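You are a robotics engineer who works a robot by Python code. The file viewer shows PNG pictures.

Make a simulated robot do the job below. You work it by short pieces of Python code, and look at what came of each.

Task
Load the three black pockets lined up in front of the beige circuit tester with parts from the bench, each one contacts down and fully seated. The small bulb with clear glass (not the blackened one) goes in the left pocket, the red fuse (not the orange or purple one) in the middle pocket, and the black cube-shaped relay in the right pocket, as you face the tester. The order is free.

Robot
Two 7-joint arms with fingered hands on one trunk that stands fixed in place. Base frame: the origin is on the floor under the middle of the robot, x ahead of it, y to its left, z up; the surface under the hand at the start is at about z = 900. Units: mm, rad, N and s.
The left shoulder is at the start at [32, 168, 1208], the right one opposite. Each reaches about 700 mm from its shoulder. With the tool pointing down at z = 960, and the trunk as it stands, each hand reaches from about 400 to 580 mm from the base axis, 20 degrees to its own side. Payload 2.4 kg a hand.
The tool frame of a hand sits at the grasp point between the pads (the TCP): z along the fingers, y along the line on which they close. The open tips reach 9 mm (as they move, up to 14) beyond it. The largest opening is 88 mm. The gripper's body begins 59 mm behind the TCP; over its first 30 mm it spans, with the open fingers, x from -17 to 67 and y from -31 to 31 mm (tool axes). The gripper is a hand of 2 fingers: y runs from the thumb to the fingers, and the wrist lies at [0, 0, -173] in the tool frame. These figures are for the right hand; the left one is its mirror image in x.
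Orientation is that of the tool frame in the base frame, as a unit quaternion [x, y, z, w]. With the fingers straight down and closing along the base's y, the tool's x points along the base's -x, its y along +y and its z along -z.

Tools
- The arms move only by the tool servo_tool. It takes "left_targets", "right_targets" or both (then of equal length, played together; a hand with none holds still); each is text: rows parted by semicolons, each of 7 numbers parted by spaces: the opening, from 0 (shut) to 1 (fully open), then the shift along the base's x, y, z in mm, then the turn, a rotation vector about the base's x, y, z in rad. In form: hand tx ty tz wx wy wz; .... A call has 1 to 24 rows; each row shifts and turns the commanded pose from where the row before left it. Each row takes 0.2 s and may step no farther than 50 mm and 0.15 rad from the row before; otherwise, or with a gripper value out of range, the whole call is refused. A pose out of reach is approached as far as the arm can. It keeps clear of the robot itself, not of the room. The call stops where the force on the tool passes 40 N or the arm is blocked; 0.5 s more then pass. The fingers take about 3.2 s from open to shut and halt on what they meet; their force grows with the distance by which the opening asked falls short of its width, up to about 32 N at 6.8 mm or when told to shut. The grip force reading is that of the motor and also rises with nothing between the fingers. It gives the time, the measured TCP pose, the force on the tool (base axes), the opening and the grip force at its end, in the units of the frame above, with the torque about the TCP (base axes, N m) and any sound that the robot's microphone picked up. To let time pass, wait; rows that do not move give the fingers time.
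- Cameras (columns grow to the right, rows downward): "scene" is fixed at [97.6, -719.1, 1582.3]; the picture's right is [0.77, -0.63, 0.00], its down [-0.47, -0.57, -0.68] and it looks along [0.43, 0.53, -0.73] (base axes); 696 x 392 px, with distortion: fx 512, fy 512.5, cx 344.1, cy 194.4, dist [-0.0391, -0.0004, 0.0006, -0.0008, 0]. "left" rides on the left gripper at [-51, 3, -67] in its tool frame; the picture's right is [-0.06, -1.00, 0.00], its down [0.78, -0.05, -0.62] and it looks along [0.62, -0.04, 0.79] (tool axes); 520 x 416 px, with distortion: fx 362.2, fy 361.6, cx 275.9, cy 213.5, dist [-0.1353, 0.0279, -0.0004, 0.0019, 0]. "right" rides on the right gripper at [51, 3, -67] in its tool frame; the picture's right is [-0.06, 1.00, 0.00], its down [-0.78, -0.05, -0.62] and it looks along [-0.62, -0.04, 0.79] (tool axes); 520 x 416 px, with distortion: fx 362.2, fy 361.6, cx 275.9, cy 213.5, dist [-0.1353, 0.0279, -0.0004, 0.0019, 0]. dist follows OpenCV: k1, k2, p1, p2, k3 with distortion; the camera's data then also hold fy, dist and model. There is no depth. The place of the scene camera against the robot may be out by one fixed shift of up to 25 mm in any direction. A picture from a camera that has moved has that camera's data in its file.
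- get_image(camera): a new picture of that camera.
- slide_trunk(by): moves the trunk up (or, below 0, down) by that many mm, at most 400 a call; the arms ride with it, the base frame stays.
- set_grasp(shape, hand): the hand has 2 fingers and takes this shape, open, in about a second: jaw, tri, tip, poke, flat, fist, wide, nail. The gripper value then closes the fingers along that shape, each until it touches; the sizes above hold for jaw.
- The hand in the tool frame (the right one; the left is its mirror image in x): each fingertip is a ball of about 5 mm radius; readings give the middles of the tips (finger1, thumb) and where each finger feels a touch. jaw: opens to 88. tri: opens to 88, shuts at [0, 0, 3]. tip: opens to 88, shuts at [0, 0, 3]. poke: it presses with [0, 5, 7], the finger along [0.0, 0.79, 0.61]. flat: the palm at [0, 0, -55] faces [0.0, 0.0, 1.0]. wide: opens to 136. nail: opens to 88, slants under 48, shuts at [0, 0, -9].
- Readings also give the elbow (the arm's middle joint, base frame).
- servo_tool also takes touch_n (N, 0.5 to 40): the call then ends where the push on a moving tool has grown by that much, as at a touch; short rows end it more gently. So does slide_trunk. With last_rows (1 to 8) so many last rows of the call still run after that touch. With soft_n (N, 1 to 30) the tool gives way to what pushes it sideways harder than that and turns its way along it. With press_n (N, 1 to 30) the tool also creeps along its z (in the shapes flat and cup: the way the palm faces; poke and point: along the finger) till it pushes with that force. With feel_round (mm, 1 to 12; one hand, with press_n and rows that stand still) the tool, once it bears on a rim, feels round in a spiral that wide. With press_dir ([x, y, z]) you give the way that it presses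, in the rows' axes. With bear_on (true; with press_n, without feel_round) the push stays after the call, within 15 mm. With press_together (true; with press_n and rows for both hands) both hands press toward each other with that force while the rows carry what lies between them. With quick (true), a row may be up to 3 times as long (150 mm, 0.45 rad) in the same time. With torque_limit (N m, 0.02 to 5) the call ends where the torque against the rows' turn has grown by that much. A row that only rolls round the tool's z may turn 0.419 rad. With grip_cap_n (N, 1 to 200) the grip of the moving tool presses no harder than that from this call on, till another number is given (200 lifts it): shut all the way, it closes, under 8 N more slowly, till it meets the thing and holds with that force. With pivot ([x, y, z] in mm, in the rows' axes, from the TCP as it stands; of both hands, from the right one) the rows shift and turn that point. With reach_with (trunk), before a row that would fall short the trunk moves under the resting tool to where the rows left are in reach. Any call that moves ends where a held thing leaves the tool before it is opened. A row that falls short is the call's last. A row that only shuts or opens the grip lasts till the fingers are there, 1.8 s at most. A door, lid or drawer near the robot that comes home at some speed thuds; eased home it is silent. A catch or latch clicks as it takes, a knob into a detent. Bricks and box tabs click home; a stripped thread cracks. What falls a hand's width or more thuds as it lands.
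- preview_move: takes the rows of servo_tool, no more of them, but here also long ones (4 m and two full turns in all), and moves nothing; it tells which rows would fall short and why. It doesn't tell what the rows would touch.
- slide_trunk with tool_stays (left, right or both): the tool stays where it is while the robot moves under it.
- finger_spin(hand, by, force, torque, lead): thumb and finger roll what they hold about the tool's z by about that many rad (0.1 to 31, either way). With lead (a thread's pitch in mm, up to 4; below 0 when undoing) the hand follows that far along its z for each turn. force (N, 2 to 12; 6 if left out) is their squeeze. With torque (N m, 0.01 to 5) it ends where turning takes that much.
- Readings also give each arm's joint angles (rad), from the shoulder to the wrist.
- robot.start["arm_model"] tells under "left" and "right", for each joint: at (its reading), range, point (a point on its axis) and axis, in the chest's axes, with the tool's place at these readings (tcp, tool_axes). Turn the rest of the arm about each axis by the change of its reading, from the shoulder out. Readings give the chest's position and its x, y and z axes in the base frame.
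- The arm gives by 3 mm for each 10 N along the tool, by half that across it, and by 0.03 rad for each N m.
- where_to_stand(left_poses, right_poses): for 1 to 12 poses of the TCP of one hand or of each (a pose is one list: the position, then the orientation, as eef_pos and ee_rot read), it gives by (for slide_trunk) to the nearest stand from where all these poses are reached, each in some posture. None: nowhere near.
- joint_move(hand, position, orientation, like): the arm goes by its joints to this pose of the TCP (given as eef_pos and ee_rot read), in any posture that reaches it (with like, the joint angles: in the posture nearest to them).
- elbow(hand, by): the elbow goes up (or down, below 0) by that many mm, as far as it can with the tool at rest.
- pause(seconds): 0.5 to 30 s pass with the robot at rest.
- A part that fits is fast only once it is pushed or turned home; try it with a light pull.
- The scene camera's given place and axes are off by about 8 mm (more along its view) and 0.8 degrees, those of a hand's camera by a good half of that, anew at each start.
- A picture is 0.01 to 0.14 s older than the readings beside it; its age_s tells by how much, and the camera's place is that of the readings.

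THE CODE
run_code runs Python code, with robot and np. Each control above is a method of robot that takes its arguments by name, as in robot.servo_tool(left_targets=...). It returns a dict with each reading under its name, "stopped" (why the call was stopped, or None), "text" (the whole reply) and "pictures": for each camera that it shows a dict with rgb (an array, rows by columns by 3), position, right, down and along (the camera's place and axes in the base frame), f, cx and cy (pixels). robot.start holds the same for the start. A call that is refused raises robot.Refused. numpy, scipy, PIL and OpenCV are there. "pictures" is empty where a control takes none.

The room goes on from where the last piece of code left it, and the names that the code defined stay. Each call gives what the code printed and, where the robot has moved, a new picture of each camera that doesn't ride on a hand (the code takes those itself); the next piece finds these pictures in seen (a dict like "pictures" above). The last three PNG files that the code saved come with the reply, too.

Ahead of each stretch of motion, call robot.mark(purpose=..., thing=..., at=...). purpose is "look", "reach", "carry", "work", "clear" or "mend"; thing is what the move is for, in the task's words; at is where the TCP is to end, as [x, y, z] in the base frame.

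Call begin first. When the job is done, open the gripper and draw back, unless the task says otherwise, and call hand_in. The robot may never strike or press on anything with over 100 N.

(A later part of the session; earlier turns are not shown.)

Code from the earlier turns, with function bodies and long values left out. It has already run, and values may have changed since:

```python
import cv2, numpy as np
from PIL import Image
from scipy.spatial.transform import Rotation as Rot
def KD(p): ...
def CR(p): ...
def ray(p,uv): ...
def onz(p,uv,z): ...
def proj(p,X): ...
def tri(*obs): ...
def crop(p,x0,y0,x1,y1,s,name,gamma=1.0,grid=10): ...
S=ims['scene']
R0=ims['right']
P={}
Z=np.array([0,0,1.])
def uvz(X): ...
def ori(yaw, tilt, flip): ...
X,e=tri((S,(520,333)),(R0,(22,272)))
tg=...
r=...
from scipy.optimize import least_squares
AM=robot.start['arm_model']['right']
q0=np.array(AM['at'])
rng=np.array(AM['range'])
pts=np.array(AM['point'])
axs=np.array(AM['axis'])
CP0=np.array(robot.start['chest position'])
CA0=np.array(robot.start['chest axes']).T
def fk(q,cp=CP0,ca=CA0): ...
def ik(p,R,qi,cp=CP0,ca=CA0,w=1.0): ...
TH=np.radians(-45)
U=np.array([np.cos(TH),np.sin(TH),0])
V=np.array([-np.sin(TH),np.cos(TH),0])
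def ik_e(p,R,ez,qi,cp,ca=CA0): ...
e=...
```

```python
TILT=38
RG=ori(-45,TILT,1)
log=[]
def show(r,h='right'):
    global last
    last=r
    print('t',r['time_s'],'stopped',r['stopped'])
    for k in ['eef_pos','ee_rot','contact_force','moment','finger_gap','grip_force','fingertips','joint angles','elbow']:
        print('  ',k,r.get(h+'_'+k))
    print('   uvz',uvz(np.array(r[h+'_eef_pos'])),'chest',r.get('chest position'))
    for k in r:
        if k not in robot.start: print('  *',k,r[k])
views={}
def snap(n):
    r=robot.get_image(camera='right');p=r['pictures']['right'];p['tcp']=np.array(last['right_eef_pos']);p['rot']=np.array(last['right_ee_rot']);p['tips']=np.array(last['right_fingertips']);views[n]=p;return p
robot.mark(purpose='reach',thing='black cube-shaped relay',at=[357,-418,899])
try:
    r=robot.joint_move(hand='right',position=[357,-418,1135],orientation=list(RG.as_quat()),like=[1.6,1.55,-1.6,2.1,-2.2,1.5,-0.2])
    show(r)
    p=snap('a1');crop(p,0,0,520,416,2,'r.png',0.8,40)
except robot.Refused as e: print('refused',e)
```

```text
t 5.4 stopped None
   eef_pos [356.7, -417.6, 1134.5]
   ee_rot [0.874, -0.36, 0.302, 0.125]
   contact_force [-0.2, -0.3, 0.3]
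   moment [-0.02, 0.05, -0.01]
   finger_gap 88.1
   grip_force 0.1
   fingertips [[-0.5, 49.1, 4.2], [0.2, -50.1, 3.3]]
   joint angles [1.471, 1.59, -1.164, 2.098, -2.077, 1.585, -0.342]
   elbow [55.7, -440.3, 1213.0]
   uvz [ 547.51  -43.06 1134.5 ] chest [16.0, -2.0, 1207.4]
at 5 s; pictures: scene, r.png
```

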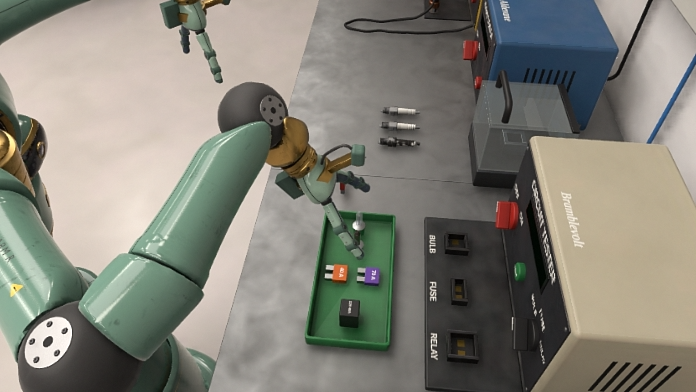

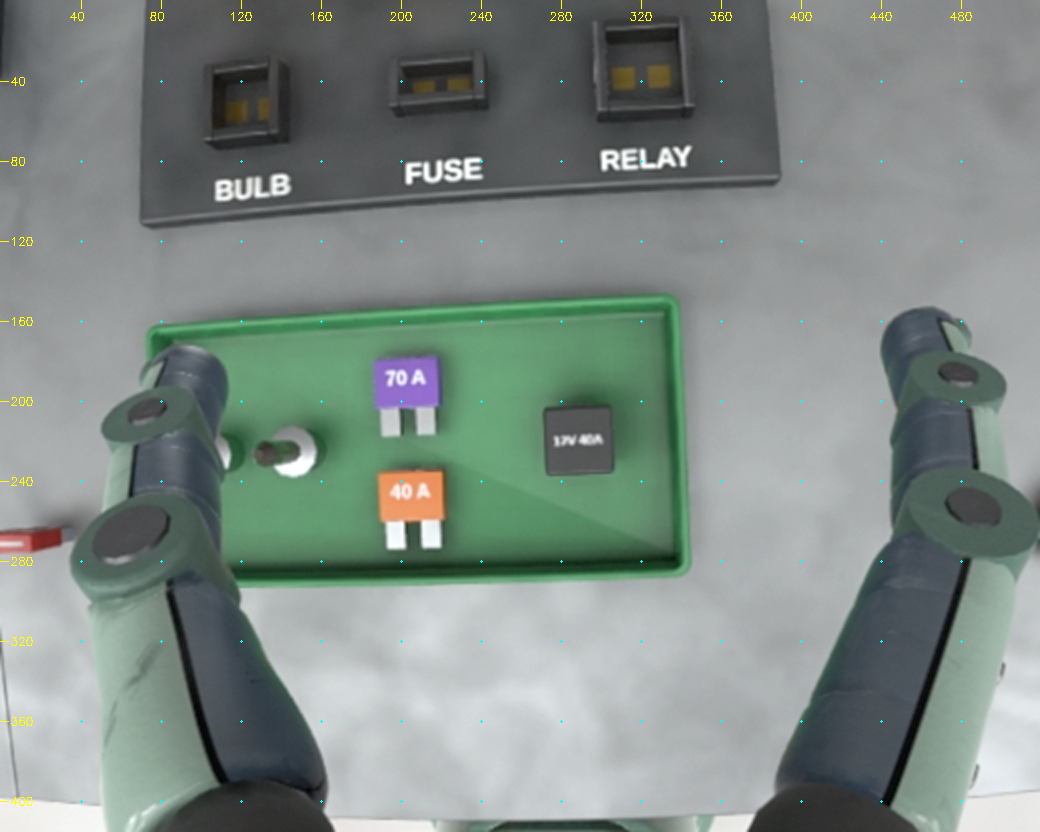

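```python
S1=seen['scene']
r=robot.slide_trunk(by=-150);show(r);print(r['left_eef_pos'],r['left_elbow'],r['chest axes'])
p=snap('a2');crop(p,0,0,520,416,2,'r.png',0.8,40)
crop(S1,240,100,390,270,6,'s.png',0.8,10)
```

```text
t 8.2 stopped None
   eef_pos [357.6, -417.7, 986.6]
   ee_rot [0.874, -0.361, 0.3, 0.125]
   contact_force [0.1, -0.2, 0.6]
   moment [-0.01, 0.01, -0.02]
   finger_gap 88.1
   grip_force 0.1
   fingertips [[-0.5, 49.1, 4.2], [0.2, -50.1, 3.3]]
   joint angles [0.986, 1.703, -0.654, 2.166, -2.018, 1.504, -0.293]
   elbow [48.6, -439.8, 1085.5]
   uvz [548.22 -42.5  986.6 ] chest [33.2, -2.0, 1060.1]
[351.4, -62.5, 1016.2] [317.9, 174.5, 1102.6] [[0.9923, 0.0002, -0.1241], [0.0, 1.0, 0.0018], [0.1241, -0.0018, 0.9923]]
at 8 s; pictures: scene, r.png, s.png
```

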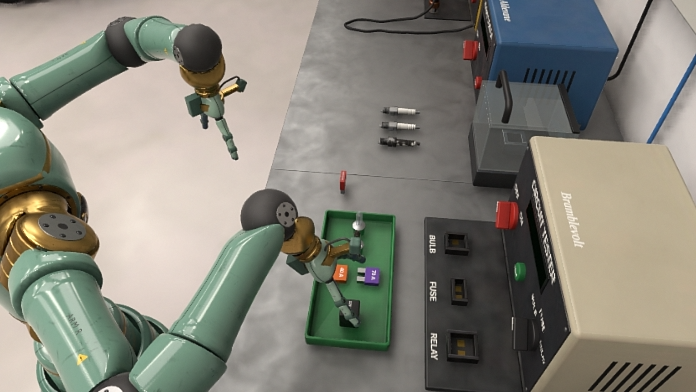

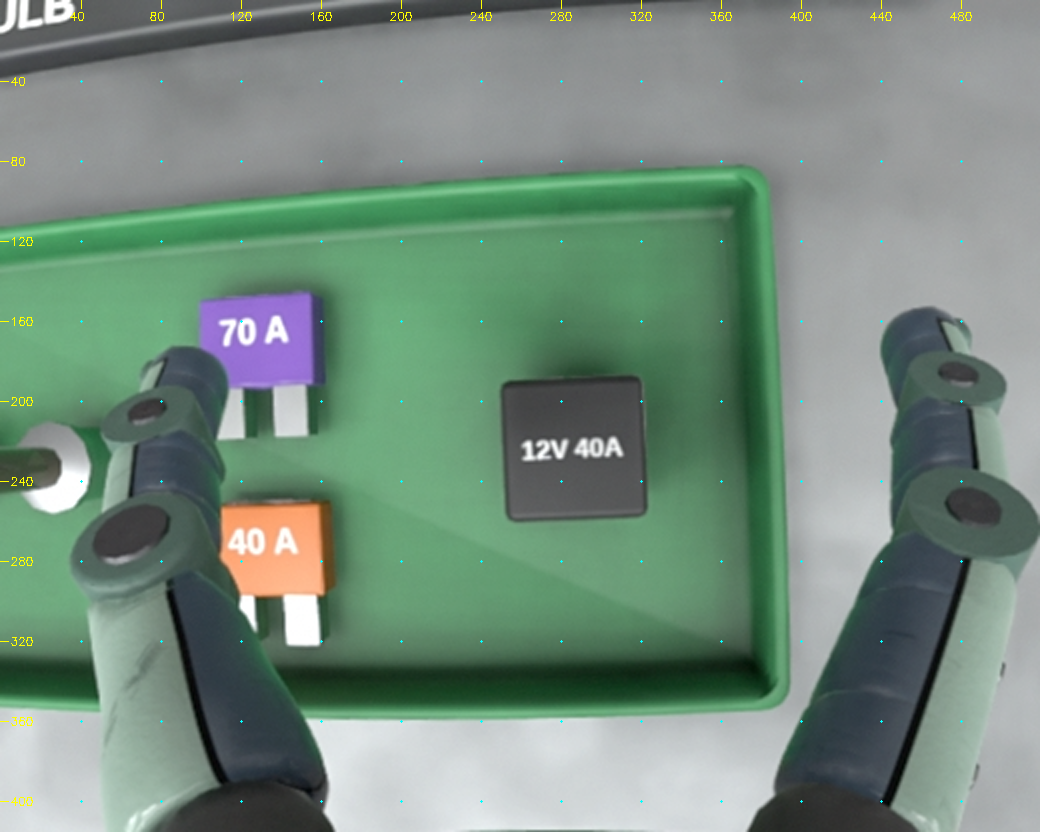

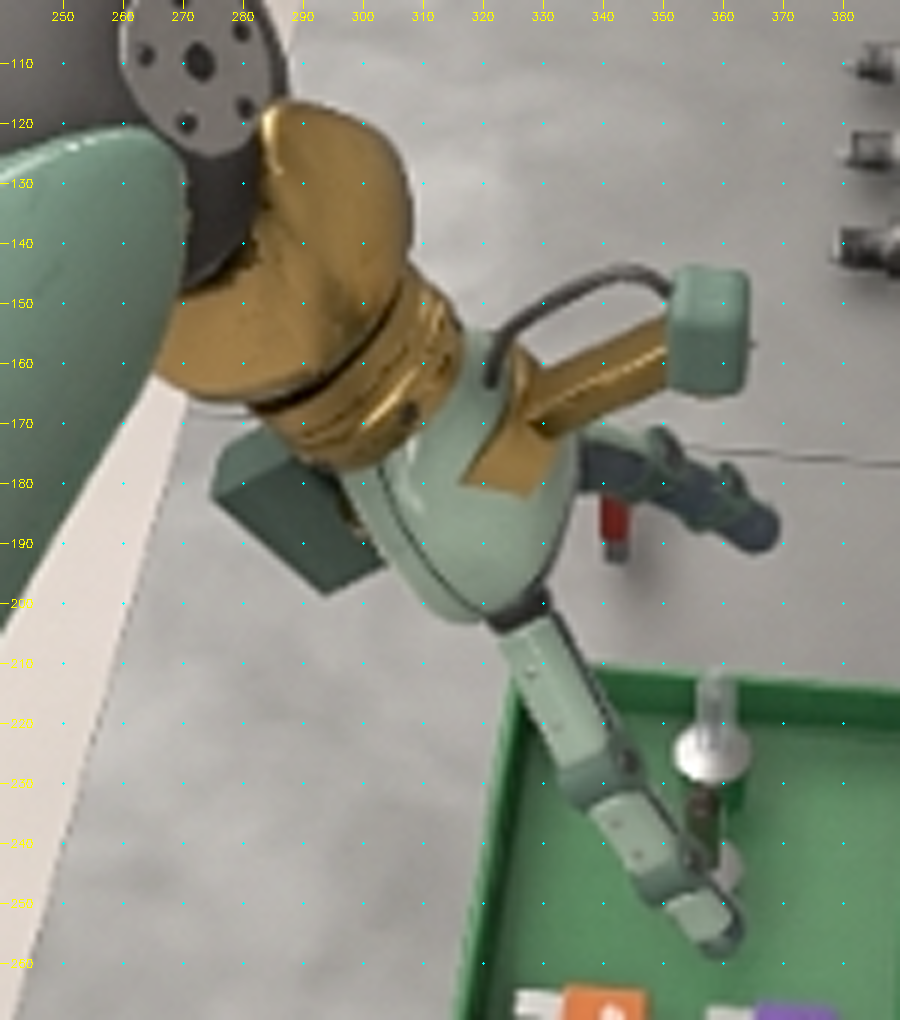

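```python
S2=seen['scene']
R0['tcp']=np.array(robot.start['right_eef_pos']);R0['rot']=np.array(robot.start['right_ee_rot']);R0['tips']=np.array(robot.start['right_fingertips']);views['a0']=R0
for n in ('a0','a1','a2'):
    p=views[n];Rt=Rot.from_quat(p['rot']).as_matrix()
    print(n,Rt.T@(p['position']-p['tcp']),np.round(Rt.T@CR(p),4).tolist())
    print(proj(p,p['tips']@Rt.T+p['tcp']))
crop(views['a1'],90,0,360,130,5,'p1.png',0.6,10)
crop(views['a1'],120,165,320,285,6,'p2.png',0.8,10)
crop(views['a2'],60,130,340,330,5,'p3.png',0.8,10)
```

```text
a0 [ 52.03   2.1  -65.8 ] [[-0.06, -0.7832, -0.6189], [0.9982, -0.0476, -0.0365], [-0.0008, -0.62, 0.7846]]
[[478.81 195.27]
 [ 85.84 215.26]]
a1 [ 51.91   4.9  -65.65] [[-0.0635, -0.7832, -0.6185], [0.998, -0.0498, -0.0395], [0.0001, -0.6197, 0.7848]]
[[469.64 195.35]
 [ 73.97 215.43]]
a2 [ 49.48   4.4  -67.17] [[-0.0624, -0.7846, -0.6168], [0.998, -0.0477, -0.0404], [0.0022, -0.618, 0.7861]]
[[472.01 184.76]
 [ 74.98 204.48]]
at 8 s; pictures: p1.png, p2.png, p3.png
```

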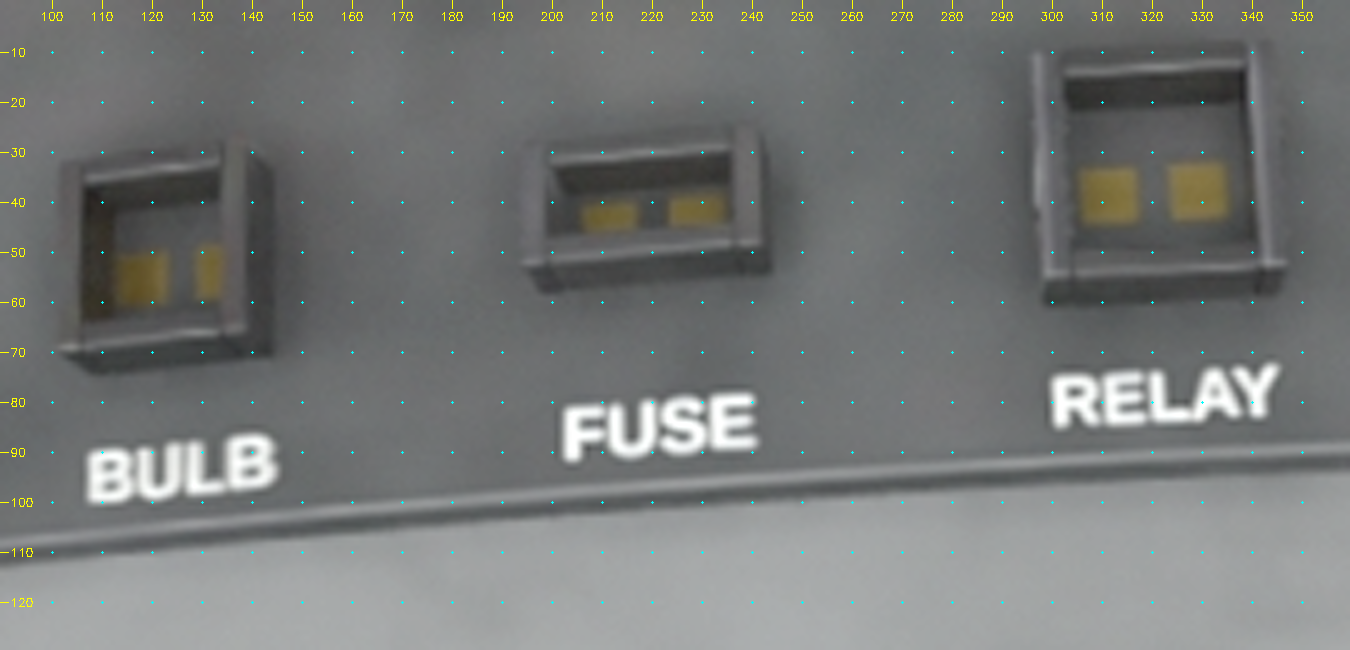

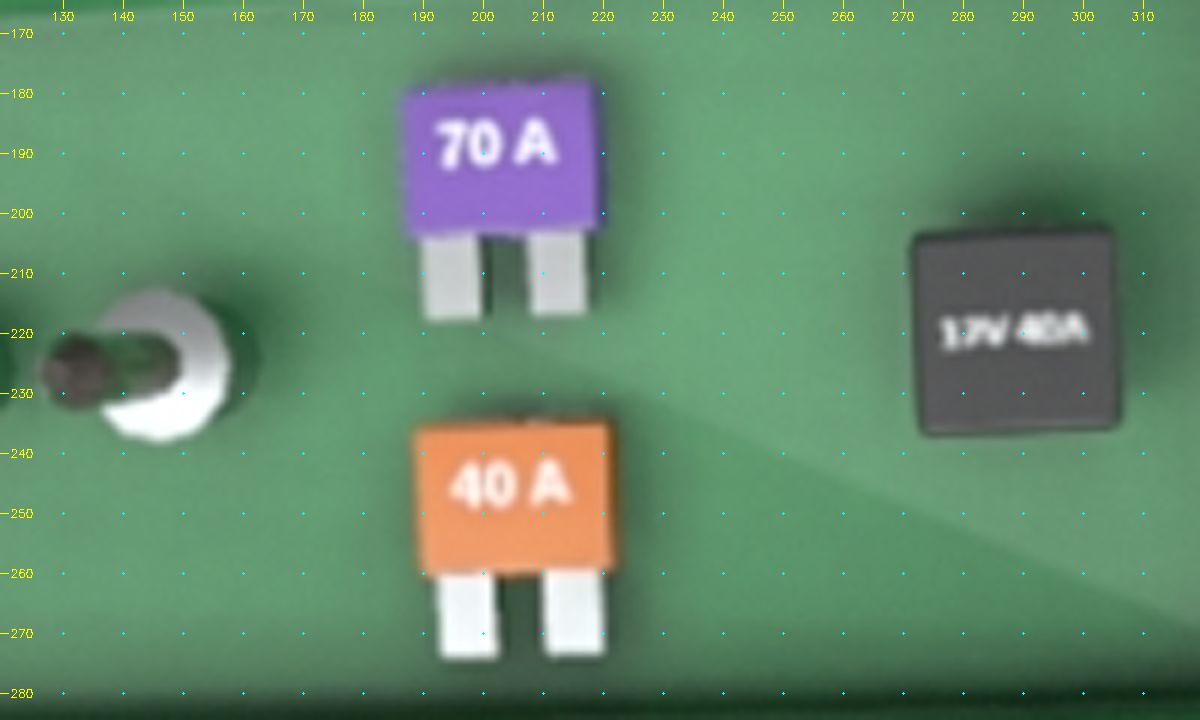

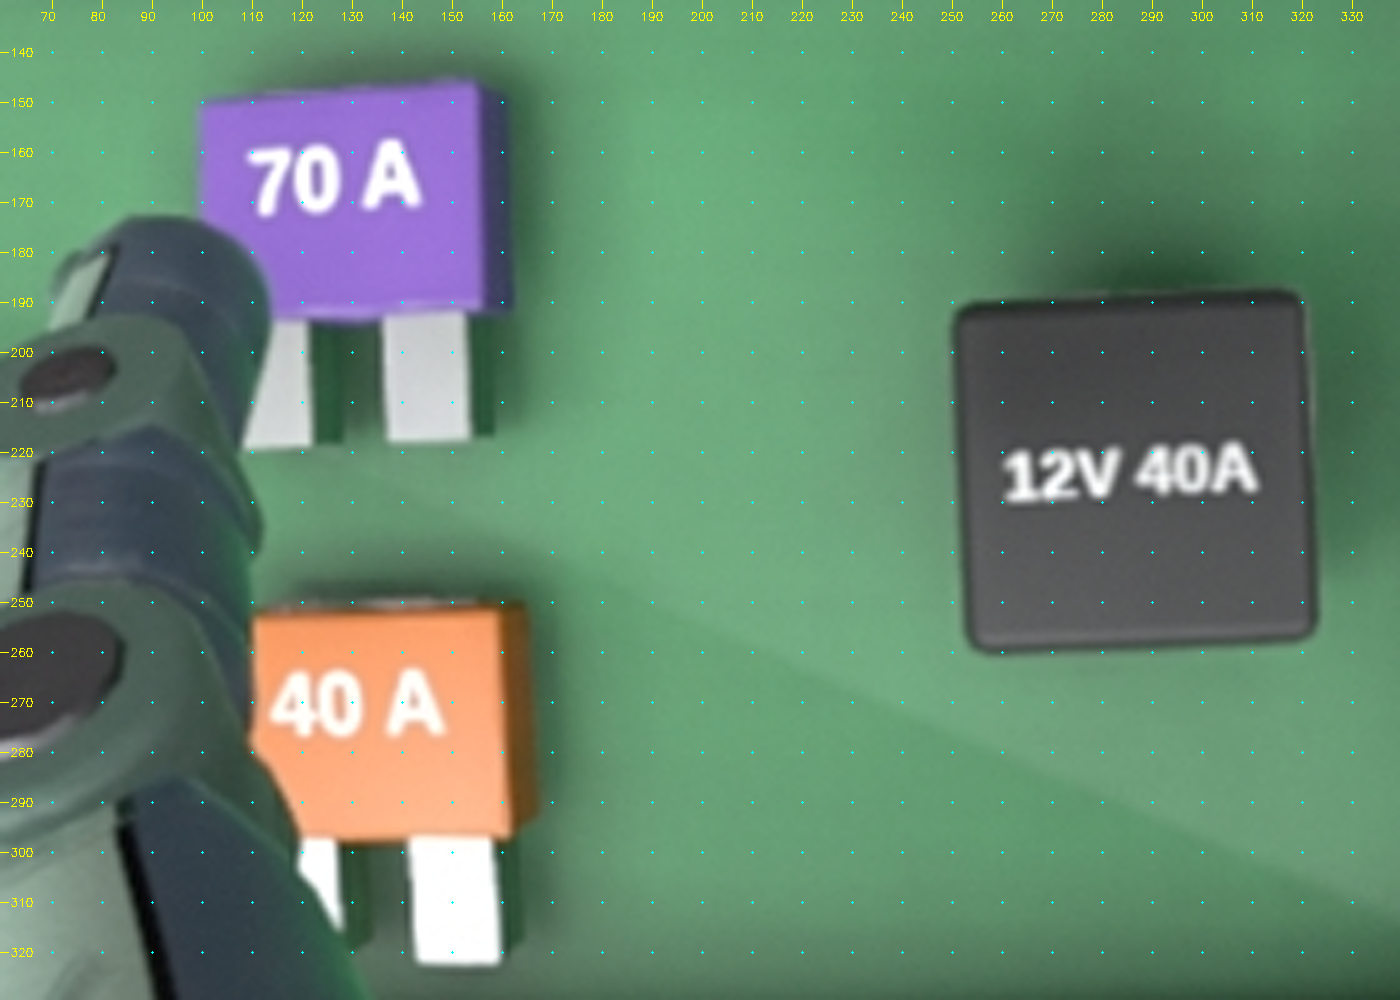

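```python
r=robot.get_image(camera='right');print(r['text']);print(r.keys())
p=r['pictures']['right'];print(p['position'],views['a2']['position'],CR(p).tolist(),CR(views['a2']).tolist())
a=cv2.cvtColor(p['rgb'],cv2.COLOR_RGB2GRAY)[60:380,200:400].astype(np.float32);b=cv2.cvtColor(views['a2']['rgb'],cv2.COLOR_RGB2GRAY)[60:380,200:400].astype(np.float32)
print(cv2.findTransformECC(b,a,np.eye(2,3,dtype=np.float32),cv2.MOTION_TRANSLATION))
r=robot.preview_move(right_targets='1 0 0 -85 0 0 0; 1 0 0 50 0 0 0; 1 93 -146 0 0 0 0;1 0 0 -45 0 0 0;1 0 0 55 0 0 0;1 30 269 0 0 0 0;1 0 0 -65 0 0 0;1 0 0 50 0 0 0;1 104 -133 0 0 0 0;1 0 0 -45 0 0 0;1 0 0 60 0 0 0;1 -57 235 0 0 0 0;1 0 0 -65 0 0 0');print(r)
```

```text
taken
dict_keys(['stopped', 'text', 'taken', 'pictures'])
[ 353.  -419.1 1070. ] [ 353.  -419.1 1070. ] [[-0.7387, -0.6735, 0.0249], [-0.6729, 0.7391, 0.0295], [-0.0382, 0.005, -0.9993]] [[-0.7387, -0.6735, 0.0249], [-0.6729, 0.7391, 0.0295], [-0.0382, 0.005, -0.9993]]
(0.9999452042206551, array([[ 1.  ,  0.  ,  0.01],
       [ 0.  ,  1.  , -0.  ]], dtype=float32))
{'stopped': None, 'text': 'every row is in reach\nright fingertips at the last pose, as now bent (base frame): [[494.0, -229.0, 892.0], [564.0, -159.0, 893.0]]', 'every row is in reach': '', 'right fingertips at the last pose, as now bent (base frame)': [[494.0, -229.0, 892.0], [564.0, -159.0, 893.0]], 'pictures': {}}
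at 8 s; pictures: scene
```

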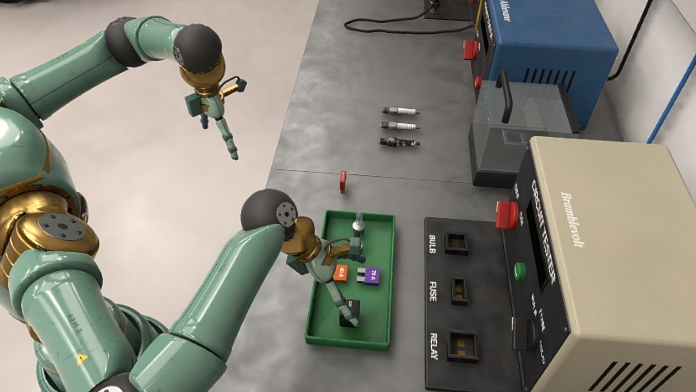

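```python
OBS={
'a0':{'rFL':(170.8,151.8),'rFR':(149.5,137.2),'rBR':(137.2,154),'rBL':(158,168.3),'oTL':(230.7,181.3),'oTR':(210.6,167),'pTL':(206.5,207),'pTR':(187,193.5),'cfl':(273.7,225),'bfl':(248.5,208.2),'oBR':(221.8,152.8)},
'a1':{'rBL':(271,203),'rBR':(305.5,201.8),'rFR':(306.8,236.2),'rFL':(272.3,237.5),'pTL':(186.5,179.2),'pTR':(218.2,177.5),'pBR':(219.2,202.8),'pb1':(207.8,217.2),'pb2':(217.3,216.8),'oTL':(188.3,235.7),'oTR':(221,234.7),'oBR':(221.8,259.5),'ob1':(210.5,273.8),'ob2':(220.2,273.5),'bfl':(145.8,225.2),'gR1':(311.4,38.7)},
'a2':{'rBL':(249.5,190.1),'rBR':(320.3,187.1),'rFR':(323.5,257.5),'rFL':(252.7,260.7),'pTL':(99.3,149.5),'pTR':(155.1,145.3),'pBR':(156.3,191.9),'pb1':(137.1,217.7),'pb2':(153.7,217.1),'oTL':(109.9,252.7),'oTR':(159.3,251.3),'oBR':(162.1,296.7),'ob1':(142.7,322.3),'ob2':(159.9,322.3)},
'S':{'rFL':(340.5,298.5),'rFR':(339.1,315.5),'rBR':(358.4,316.7),'rBL':(359.7,299.5),'oTL':(347.3,264.7),'oTR':(346,280),'pTL':(379.3,267.5),'pTR':(378.7,282.7),'cfl':(358.2,225),'bfl':(356.4,244.3),'gR1':(460.5,342.8)}}
CN=np.array([51,3,-67.]);RN=Rot.from_matrix(np.array([[-0.061,-0.7835,-0.6183],[0.998,-0.048,-0.038],[0,-0.6195,0.785]])).as_matrix()
def cam(n,x,mode):
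    if n=='S':
        p=dict(S);Rc=Rot.from_matrix(CR(S)).as_matrix()@Rot.from_rotvec(x[9:12]).as_matrix();pos=S['position']+x[6:9]
    else:
        p=dict(views[n])
        if mode=='A':
            Rc0=Rot.from_matrix(CR(p)).as_matrix();Rt=Rc0@RN.T;t=p['position']-Rt@CN
        else:
            Rt=Rot.from_quat(p['rot']).as_matrix();t=p['tcp']
        pos=t+Rt@(CN+x[:3]);Rc=Rt@RN@Rot.from_rotvec(x[3:6]).as_matrix();p['T']=t;p['Rt']=Rt
    p['position']=pos;p['right'],p['down'],p['along']=Rc.T;return p
def bundle(mode):
    names=sorted({k for o in OBS.values() for k in o if sum(k in oo for oo in OBS.values())>1})
    X0=np.array([tri(*[(cam(n,np.zeros(12),mode),o[k]) for n,o in OBS.items() if k in o])[0] for k in names])
    def f(x):
        X=x[12:].reshape(-1,3);res=[x[:3]/4,x[3:6]/0.008,x[6:9]/12,x[9:12]/0.014]
        for n,o in OBS.items():
            ks=[k for k in o if k in names]
            res.append(((proj(cam(n,x,mode),X[[names.index(k) for k in ks]])-np.array([o[k] for k in ks]))/0.5).ravel())
        return np.concatenate(res)
    r=least_squares(f,np.r_[np.zeros(12),X0.ravel()],x_scale='jac')
    sd=np.sqrt(np.diag(np.linalg.inv(r.jac.T@r.jac)))
    print(mode,'cost',r.cost,'n',len(r.fun),'cam',r.x[:3],np.degrees(r.x[3:6]),'sd',sd[:3],'scene',r.x[6:9],np.degrees(r.x[9:12]))
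    return r.x[:12],dict(zip(names,r.x[12:].reshape(-1,3)))
for mode in 'AB':
    x,PX=bundle(mode)
    for k in PX: print('  ',k,uvz(PX[k]))
    p=cam('a2',x,mode);print(proj(p,p['tips']@p['Rt'].T+p['T']),uvz(p['T']))
a=crop(views['a1'],50,160,130,240,7,'p1.png',0.7,10);b=crop(views['a1'],425,140,505,220,7,'p1.png',0.7,10)
Image.fromarray(np.hstack([a,b])).save('p1.png')
```

```text
A cost 46.58089946507174 n 116 cam [ 0.64  1.52 -0.25] [-0.29 -0.68 -0.27] sd [1.39 0.66 3.6 ] scene [ 9.21 12.15 -4.46] [ 0.   -0.36  0.22]
   bfl [540.68  80.98 913.08]
   cfl [540.33 121.23 913.29]
   gR1 [702.24 -71.73 900.96]
   oBR [507.2   16.34 903.46]
   oTL [529.24  44.23 901.95]
   oTR [529.4   16.   904.92]
   ob1 [495.42  26.24 906.42]
   ob2 [495.48  17.52 906.48]
   pBR [557.45  15.32 907.54]
   pTL [579.88  45.03 904.77]
   pTR [580.1   16.54 903.55]
   pb1 [545.68  26.65 904.7 ]
   pb2 [545.65  17.94 905.48]
   rBL [554.88 -31.08 927.87]
   rBR [554.83 -58.85 927.28]
   rFL [526.97 -31.27 928.8 ]
   rFR [527.19 -58.89 928.56]
[[473.28 190.22]
 [ 81.78 207.79]] [547.08 -43.69 985.81]
B cost 48.94590970090116 n 116 cam [-4.24  1.31 -1.43] [ 0.67 -0.58 -0.37] sd [1.37 0.67 3.61] scene [11.76 21.08 -1.58] [-0.61 -0.2  -0.08]
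   bfl [539.45  81.57 911.49]
   cfl [539.11 121.8  911.17]
   gR1 [701.55 -70.51 902.01]
   oBR [506.48  16.86 902.01]
   oTL [528.38  44.94 900.1 ]
   oTR [528.55  16.61 903.62]
   ob1 [494.62  26.8  904.45]
   ob2 [494.69  18.09 904.58]
   pBR [556.52  16.14 906.14]
   pTL [578.99  46.03 903.13]
   pTR [579.27  17.5  902.05]
   pb1 [544.78  27.41 903.13]
   pb2 [544.75  18.72 903.93]
   rBL [553.63 -30.28 927.82]
   rBR [553.63 -57.86 927.42]
   rFL [525.97 -30.54 928.79]
   rFR [526.23 -57.9  928.71]
[[476.33 177.14]
 [ 76.67 195.12]] [548.22 -42.5  986.6 ]
at 8 s; pictures: p1.png
```

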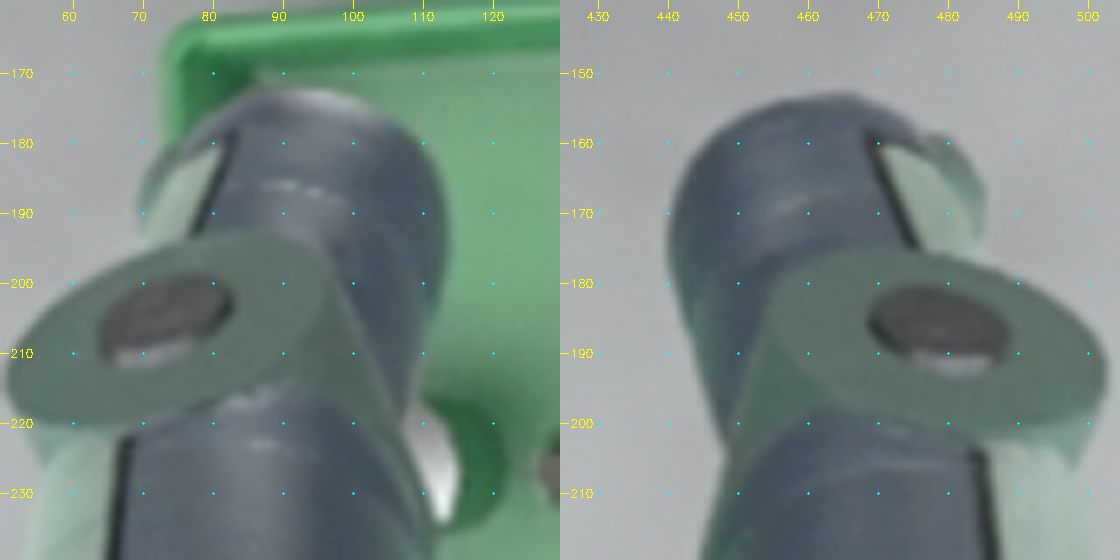

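```python
TIPS=[(np.array([-0.5,49.1,4.2]),(461.5,174)),(np.array([0.2,-50.1,3.3]),(92,193.5))]
def bundle(mode,free=0.0,quiet=False):
    names=sorted({k for o in OBS.values() for k in o if sum(k in oo for oo in OBS.values())>1})
    X0=np.array([tri(*[(cam(n,np.zeros(12),mode),o[k]) for n,o in OBS.items() if k in o])[0] for k in names])
    def f(x):
        X=x[12:].reshape(-1,3);res=[x[:3]/4,x[3:6]/0.008,x[6:9]/18,x[9:12]/0.014]
        for n,o in OBS.items():
            ks=[k for k in o if k in names]
            res.append(((proj(cam(n,x,mode),X[[names.index(k) for k in ks]])-np.array([o[k] for k in ks]))/0.5).ravel())
        p=cam('a1',x,mode)
        for t,uv in TIPS: res.append((proj(p,p['Rt']@t+p['T'])[0]-uv)/1.5)
        return np.concatenate(res)
    r=least_squares(f,np.r_[np.zeros(12),X0.ravel()],x_scale='jac')
    sd=np.sqrt(np.diag(np.linalg.inv(r.jac.T@r.jac)))
    print(mode,'cost',r.cost,'n',len(r.fun),'cam',r.x[:3],np.degrees(r.x[3:6]),'sd',sd[:3],'scene',r.x[6:9],np.degrees(r.x[9:12]))
    return r.x[:12],dict(zip(names,r.x[12:].reshape(-1,3)))
XC={}
for mode in 'AB':
    x,PX=bundle(mode);XC[mode]=x
    for k in PX: print('  ',k,uvz(PX[k]))
    p=cam('a2',x,mode);print(proj(p,p['tips']@p['Rt'].T+p['T']),uvz(p['T']))
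```

```text
A cost 53.79398051040706 n 120 cam [ 1.13  1.63 -7.32] [-0.2  -0.61  0.4 ] sd [0.36 0.3  0.5 ] scene [ 6.08 19.78 -0.17] [-0.12  0.04  0.71]
   bfl [538.54  79.93 920.44]
   cfl [538.63 120.2  920.62]
   gR1 [697.25 -73.93 909.09]
   oBR [504.51  15.9  910.78]
   oTL [526.69  43.42 909.08]
   oTR [526.53  15.28 912.34]
   ob1 [492.76  26.1  913.03]
   ob2 [492.74  17.39 913.18]
   pBR [554.37  14.57 914.05]
   pTL [577.01  43.73 911.72]
   pTR [576.85  15.34 910.72]
   pb1 [542.78  25.96 911.26]
   pb2 [542.65  17.26 912.14]
   rBL [551.19 -31.73 935.5 ]
   rBR [550.83 -59.21 934.77]
   rFL [523.59 -31.6  936.45]
   rFR [523.47 -58.94 936.09]
[[460.52 174.75]
 [ 92.17 196.19]] [547.08 -43.69 985.81]
B cost 57.61624734713748 n 120 cam [-1.32  1.92 -7.64] [ 0.61 -0.52 -0.63] sd [0.35 0.29 0.49] scene [11.02 22.15  3.35] [-0.61 -0.3  -0.34]
   bfl [537.08  80.63 918.02]
   cfl [536.65 120.87 917.54]
   gR1 [699.48 -70.65 909.27]
   oBR [504.47  15.9  908.58]
   oTL [526.25  44.01 906.78]
   oTR [526.56  15.74 910.21]
   ob1 [492.63  25.71 911.27]
   ob2 [492.73  17.03 911.36]
   pBR [554.47  15.06 913.78]
   pTL [576.79  45.23 909.99]
   pTR [577.21  16.76 908.91]
   pb1 [542.73  26.31 910.52]
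   pb2 [542.74  17.62 911.42]
   rBL [551.88 -31.   934.36]
   rBR [552.01 -58.6  933.93]
   rFL [524.19 -31.37 935.21]
   rFR [524.58 -58.78 935.12]
[[461.   174.53]
 [ 88.28 189.77]] [548.22 -42.5  986.6 ]
at 8 s; pictures: none, as the robot has not moved
```

```python
def B(u,v,z): return u*U+v*V+z*Z
grip=1.0
def rows(d,g0,g1,n,w=(0,0,0),ease=True):
    s=np.linspace(0,1,n+1)
    e=0.5*s+0.5*(3*s**2-2*s**3) if ease else s
    out=[]
    for i in range(n):
        k=e[i+1]-e[i]
        out.append(np.r_[g0+(g1-g0)*s[i+1],np.array(d)*k,np.array(w)*k])
    return out
def txt(rw): return '; '.join(' '.join('%.4f'%a for a in r) for r in rw)
def go(rw,**kw):
    global grip
    r=robot.servo_tool(right_targets=txt(rw),**kw);grip=rw[-1][0];show(r);return r
def look(n,g=0.7):
    snap(n);p=cam(n,XC['A'],'A');print(n,'camera-based TCP',uvz(p['T']),'rot err deg (uvz)',np.degrees(uvz(Rot.from_matrix(p['Rt']@RG.as_matrix().T).as_rotvec())))
    crop(p,0,0,520,416,2,'r.png',g,40);return p
r=go(rows(B(-13,-1.5,-36),0.55,0.55,7))
p=look('a3')
```

```text
t 9.9 stopped None
   eef_pos [347.0, -409.0, 949.0]
   ee_rot [0.874, -0.36, 0.3, 0.124]
   contact_force [-0.4, 0.3, 0.3]
   moment [0.01, -0.01, -0.01]
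   finger_gap 47.9
   grip_force 0.0
   fingertips [[-0.5, 29.3, 3.2], [0.2, -29.7, 3.7]]
   joint angles [0.93, 1.766, -0.768, 2.25, -2.089, 1.381, -0.173]
   elbow [38.3, -437.1, 1097.6]
   uvz [534.57 -43.84 949.  ] chest [33.3, -2.0, 1060.1]
  * right joints allow a turn about the tool's z of [3.142, -3.316]
a3 camera-based TCP [535.16 -44.84 950.3 ] rot err deg (uvz) [-0.12  0.03  0.08]
at 10 s; pictures: scene, r.png
```

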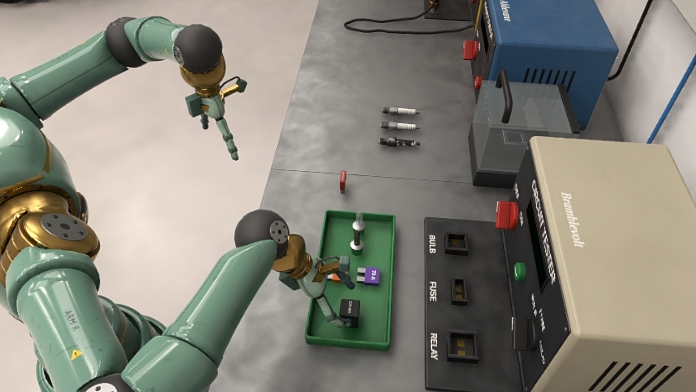

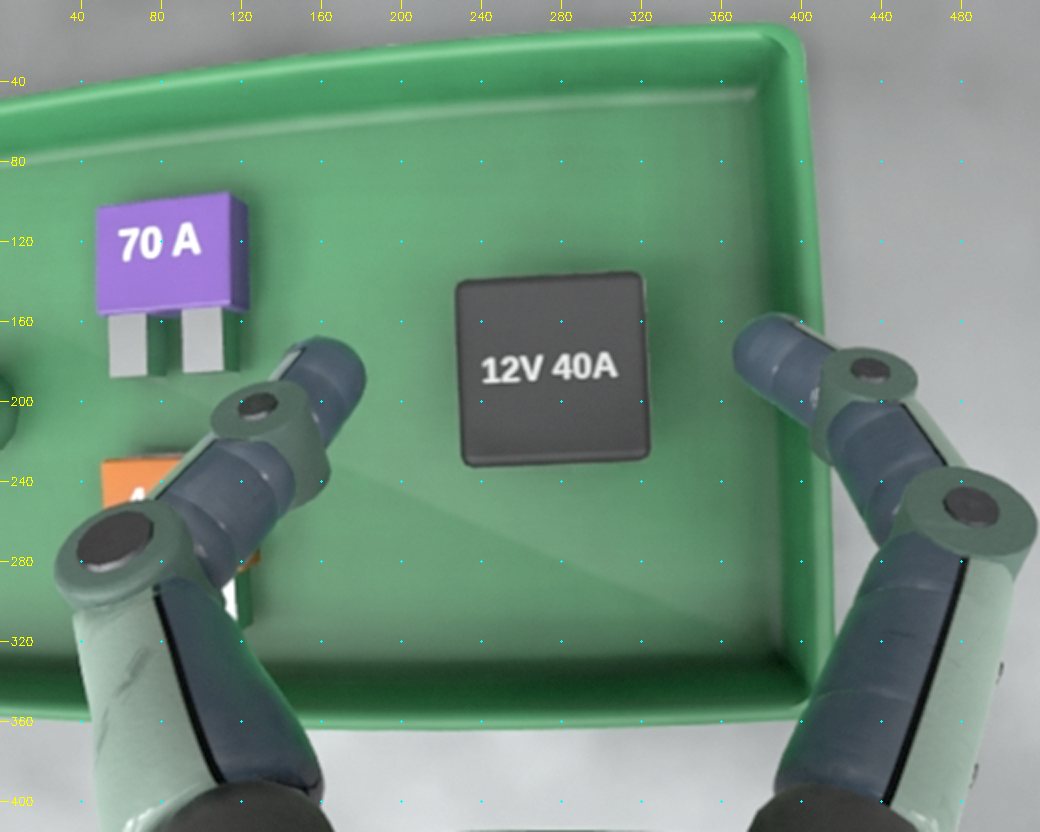

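```python
def ortho_raw(p,uc,vc,z,half=30,s=14):
    n=int(2*half*s);g=(np.arange(n)+.5)/s-half
    vv,uu=np.meshgrid(vc-g,uc-g)
    X=uu[...,None]*U+vv[...,None]*V+z*Z
    m=proj(p,X.reshape(-1,3)).reshape(n,n,2).astype(np.float32)
    return cv2.remap(p['rgb'],m[...,0],m[...,1],cv2.INTER_CUBIC)
def ortho(p,uc,vc,z,half=30,s=14,gamma=0.7,step=5,gain=1.0):
    im=ortho_raw(p,uc,vc,z,half,s);im=np.ascontiguousarray((255*np.clip(gain*im/255.,0,1)**gamma).astype(np.uint8))
    us=np.arange(np.ceil((uc-half)/step)*step,uc+half,step);vs=np.arange(np.ceil((vc-half)/step)*step,vc+half,step)
    for u in us:
        y=int((uc+half-u)*s);cv2.putText(im,'%d'%u,(2,y+4),0,0.38,(255,255,0),1)
        for v in vs: cv2.circle(im,(int((vc+half-v)*s),y),1,(0,255,255),-1)
    for v in vs: cv2.putText(im,'%d'%v,(int((vc+half-v)*s)-12,12),0,0.38,(255,255,0),1)
    return im
from scipy.ndimage import map_coordinates,gaussian_filter1d
def samp(p,X):
    m=proj(p,X.reshape(-1,3));return np.stack([map_coordinates(p['rgb'][...,c].astype(float),[m[:,1],m[:,0]],order=1) for c in range(3)],-1).reshape(X.shape[:-1]+(3,))
def rectfit(p,uc,vc,z,du,dv,rng_=1.5,frac=0.75,yaw=0):
    out={}
    a=np.radians(yaw);e1=np.array([np.cos(a),np.sin(a)]);e2=np.array([-np.sin(a),np.cos(a)]);c=np.array([uc,vc])
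    for nm,n,t,h,l in (('back',e1,e2,du/2,dv/2),('front',-e1,-e2,du/2,dv/2),('left',e2,-e1,dv/2,du/2),('right',-e2,e1,dv/2,du/2)):
        ts=np.linspace(-l*frac,l*frac,25);ds=np.arange(-rng_,rng_,0.04)
        Q=c+ts[:,None,None]*t+(h+ds[None,:,None])*n
        I=samp(p,Q[...,:1]*U+Q[...,1:]*V+z*Z)
        G=np.linalg.norm(gaussian_filter1d(I,4,axis=1,order=1),axis=2)
        d=ds[G.argmax(1)];k=np.ones(len(ts),bool)
        for _ in range(3):
            co=np.polyfit(ts[k],d[k],1);e=np.abs(d-np.polyval(co,ts));k=e<=max(0.08,np.percentile(e,75))
        out[nm]=(round(h+co[1],2),round(yaw-np.degrees(co[0]),2),round(float(e[k].std()),2))
    cc=c+e1*(out['back'][0]-out['front'][0])/2+e2*(out['left'][0]-out['right'][0])/2
    print('centre',cc,'size u,v %.2f %.2f'%(out['back'][0]+out['front'][0],out['left'][0]+out['right'][0]),'yaws',[float(out[k][1]) for k in out],'sd',[out[k][2] for k in out])
    return cc,out
for n in ('a1','a2','a3'):
    p=cam(n,XC['A'],'A');rectfit(p,537.3,-45.4,935.5,28,28,2.5)
Image.fromarray(ortho(p,537,-45,935.5)).save('p1.png')
```

```text
centre [536.55 -45.05] size u,v 26.34 27.15 yaws [0.57, 0.05, -2.82, 3.16] sd [0.08, 0.07, 0.01, 0.15]
centre [537.08 -45.27] size u,v 27.73 27.76 yaws [-0.75, -0.45, -0.88, 0.24] sd [0.03, 0.02, 0.02, 0.02]
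centre [538.25 -44.65] size u,v 27.82 27.78 yaws [-0.73, -0.51, -0.65, -0.37] sd [0.02, 0.02, 0.02, 0.02]
at 10 s; pictures: p1.png
```

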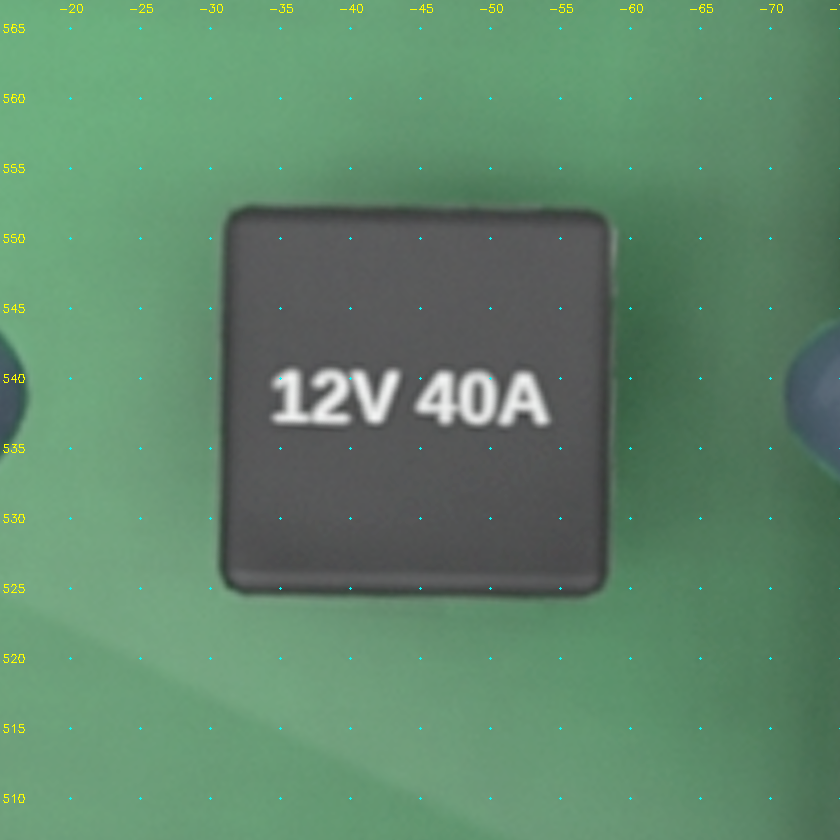

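```python
r=go(rows(B(1.0,0.2,-20),0.55,0.45,5)+[np.r_[0,np.zeros(6)]]*2,grip_cap_n=15)
p=look('a4')
T=uvz(p['T']);rectfit(p,T[0]+2,T[1],T[2]+5,28,28,2.5)
```

```text
t 12.6 stopped None
   eef_pos [347.3, -409.9, 929.6]
   ee_rot [0.874, -0.361, 0.3, 0.125]
   contact_force [-0.7, 1.2, -0.5]
   moment [-0.02, 0.0, 0.01]
   finger_gap 23.8
   grip_force 14.9
   fingertips [[0.5, 18.0, 3.1], [0.3, -16.3, 2.7]]
   joint angles [0.895, 1.763, -0.82, 2.251, -2.152, 1.326, -0.127]
   elbow [40.0, -437.0, 1093.7]
   uvz [535.42 -44.26 929.6 ] chest [33.3, -2.0, 1060.1]
  * left_mean force [0.35, 0.24, 0.21]
  * right_mean force [-0.01, -0.37, 0.0]
  * right_touch [[-0.2, 13.6, 2.6], [-0.6, -14.3, 2.5]]
  * right joints allow a turn about the tool's z of [3.142, -3.491]
a4 camera-based TCP [536.7  -46.11 929.7 ] rot err deg (uvz) [-0.12  0.04  0.16]
centre [538.24 -46.03] size u,v 28.26 28.26 yaws [-0.68, -0.48, -0.68, -0.62] sd [0.02, 0.01, 0.1, 0.11]
at 13 s; pictures: scene, r.png
```

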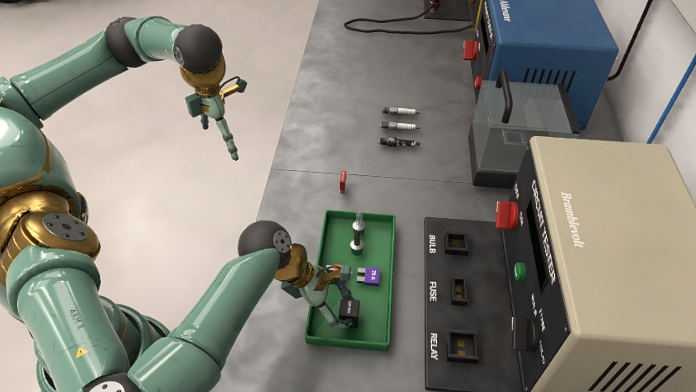

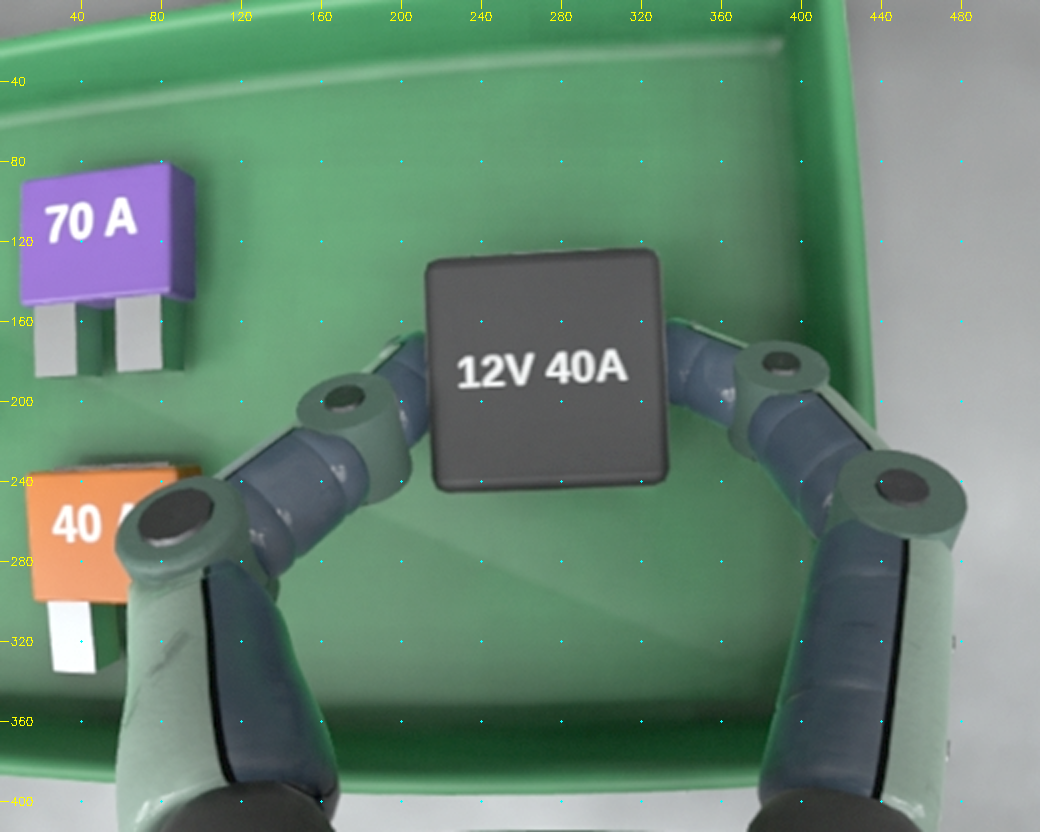

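```python
p1=cam('a1',XC['A'],'A');SC=cam('S',XC['A'],'A');p0=cam('a0',XC['A'],'A')
for n,a,b in (('relay',(321,31.5),(461.7,343.5)),('fuse',(218,39),(459,289.5)),('bulb',(120,48.7),(456,241))):
    X,e=tri((p1,a),(SC,b));print(n,uvz(X),e)
ims_=[ortho(p1,700,v,920,30,8,0.6) for v in (105,12,-80)]
ims2=[ortho(SC,700,v,920,30,8,0.6) for v in (105,12,-80)]
Image.fromarray(np.vstack([np.hstack(ims_),np.hstack(ims2)])).save('p1.png')
```

```text
relay [696.5  -81.62 922.49] [0.28, 0.28]
fuse [698.71   8.22 919.  ] [0.33, 0.33]
bulb [698.96  98.34 921.55] [0.33, 0.33]
at 13 s; pictures: p1.png
```

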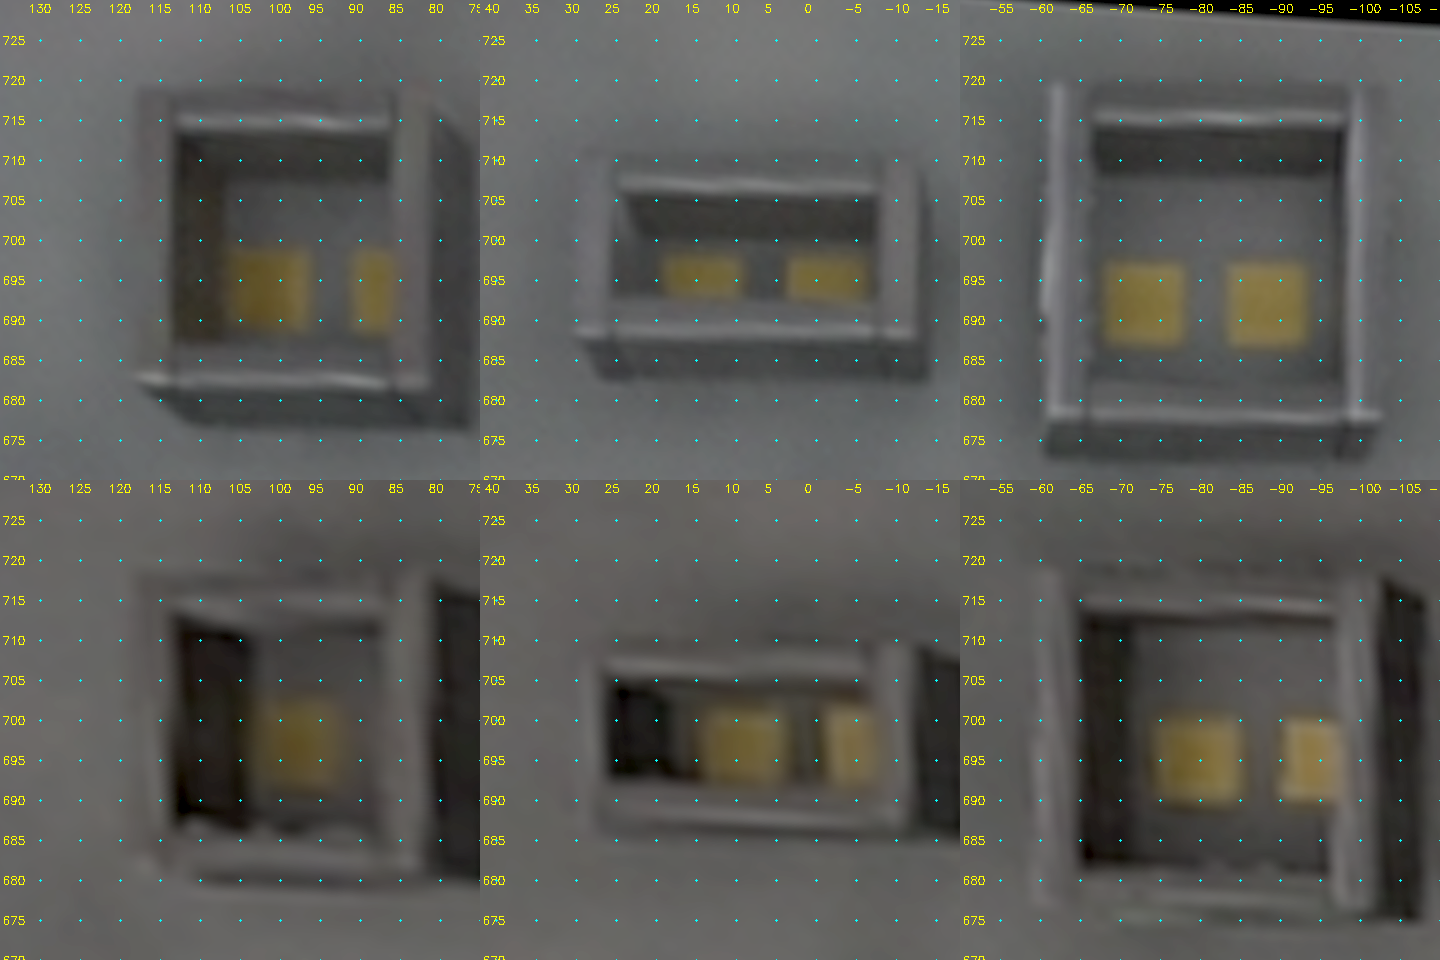

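```python
from scipy.interpolate import BSpline
def path(ctrl,n,g0,g1=None,w=(0,0,0),gs=0.0):
    # ctrl: offsets (u,v,z) from here; quadratic B-spline, eased
    c=np.array([B(0,0,0)]+[B(*a) for a in ctrl]);k=min(2,len(c)-1)
    t=np.r_[[0]*k,np.linspace(0,1,len(c)-k+1),[1]*k]
    Q=BSpline(t,c,k)(np.linspace(0,1,400));L=np.r_[0,np.cumsum(np.linalg.norm(np.diff(Q,axis=0),axis=1))]
    s=np.linspace(0,1,n+1);e=0.25*s+0.75*(3*s**2-2*s**3)
    Pn=np.stack([np.interp(e*L[-1],L,Q[:,i]) for i in range(3)],1)
    g1=g0 if g1 is None else g1
    return [np.r_[g1 if s[i+1]>gs else g0,Pn[i+1]-Pn[i],np.array(w)*(e[i+1]-e[i])] for i in range(n)]
robot.mark(purpose='carry',thing='black cube-shaped relay',at=list(B(696.5,-81.7,935)))
r=go(path([(0,0,38),(60,-20,36),(119,-35,29)],11,0))
p=look('a5')
T=uvz(p['T']);rectfit(p,T[0]+2,T[1],T[2]+4.2,28,28,2.5)
Image.fromarray(ortho(p,698,-82,920,30,14,0.6)).save('p1.png')
```

```text
t 15.2 stopped None
   eef_pos [406.8, -519.3, 956.9]
   ee_rot [0.874, -0.361, 0.3, 0.125]
   contact_force [-0.5, -0.3, 0.3]
   moment [0.0, -0.01, -0.01]
   finger_gap 23.8
   grip_force 15.1
   fingertips [[0.5, 18.0, 3.1], [0.1, -15.9, 1.8]]
   joint angles [0.927, 1.56, -0.661, 1.663, -2.084, 1.292, -0.653]
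   elbow [81.3, -436.9, 1060.7]
   uvz [654.85 -79.55 956.9 ] chest [33.6, -2.2, 1060.1]
  * right_touch [[0.6, 13.2, 2.6], [0.3, -14.3, 1.7]]
  * right joints allow a turn about the tool's z of [3.665, -2.269]
a5 camera-based TCP [654.1  -78.19 956.9 ] rot err deg (uvz) [-0.11 -0.07  0.18]
centre [655.39 -78.35] size u,v 28.07 28.00 yaws [-3.63, -0.46, 0.86, -0.01] sd [0.24, 0.01, 0.17, 0.09]
at 15 s; pictures: scene, r.png, p1.png
```

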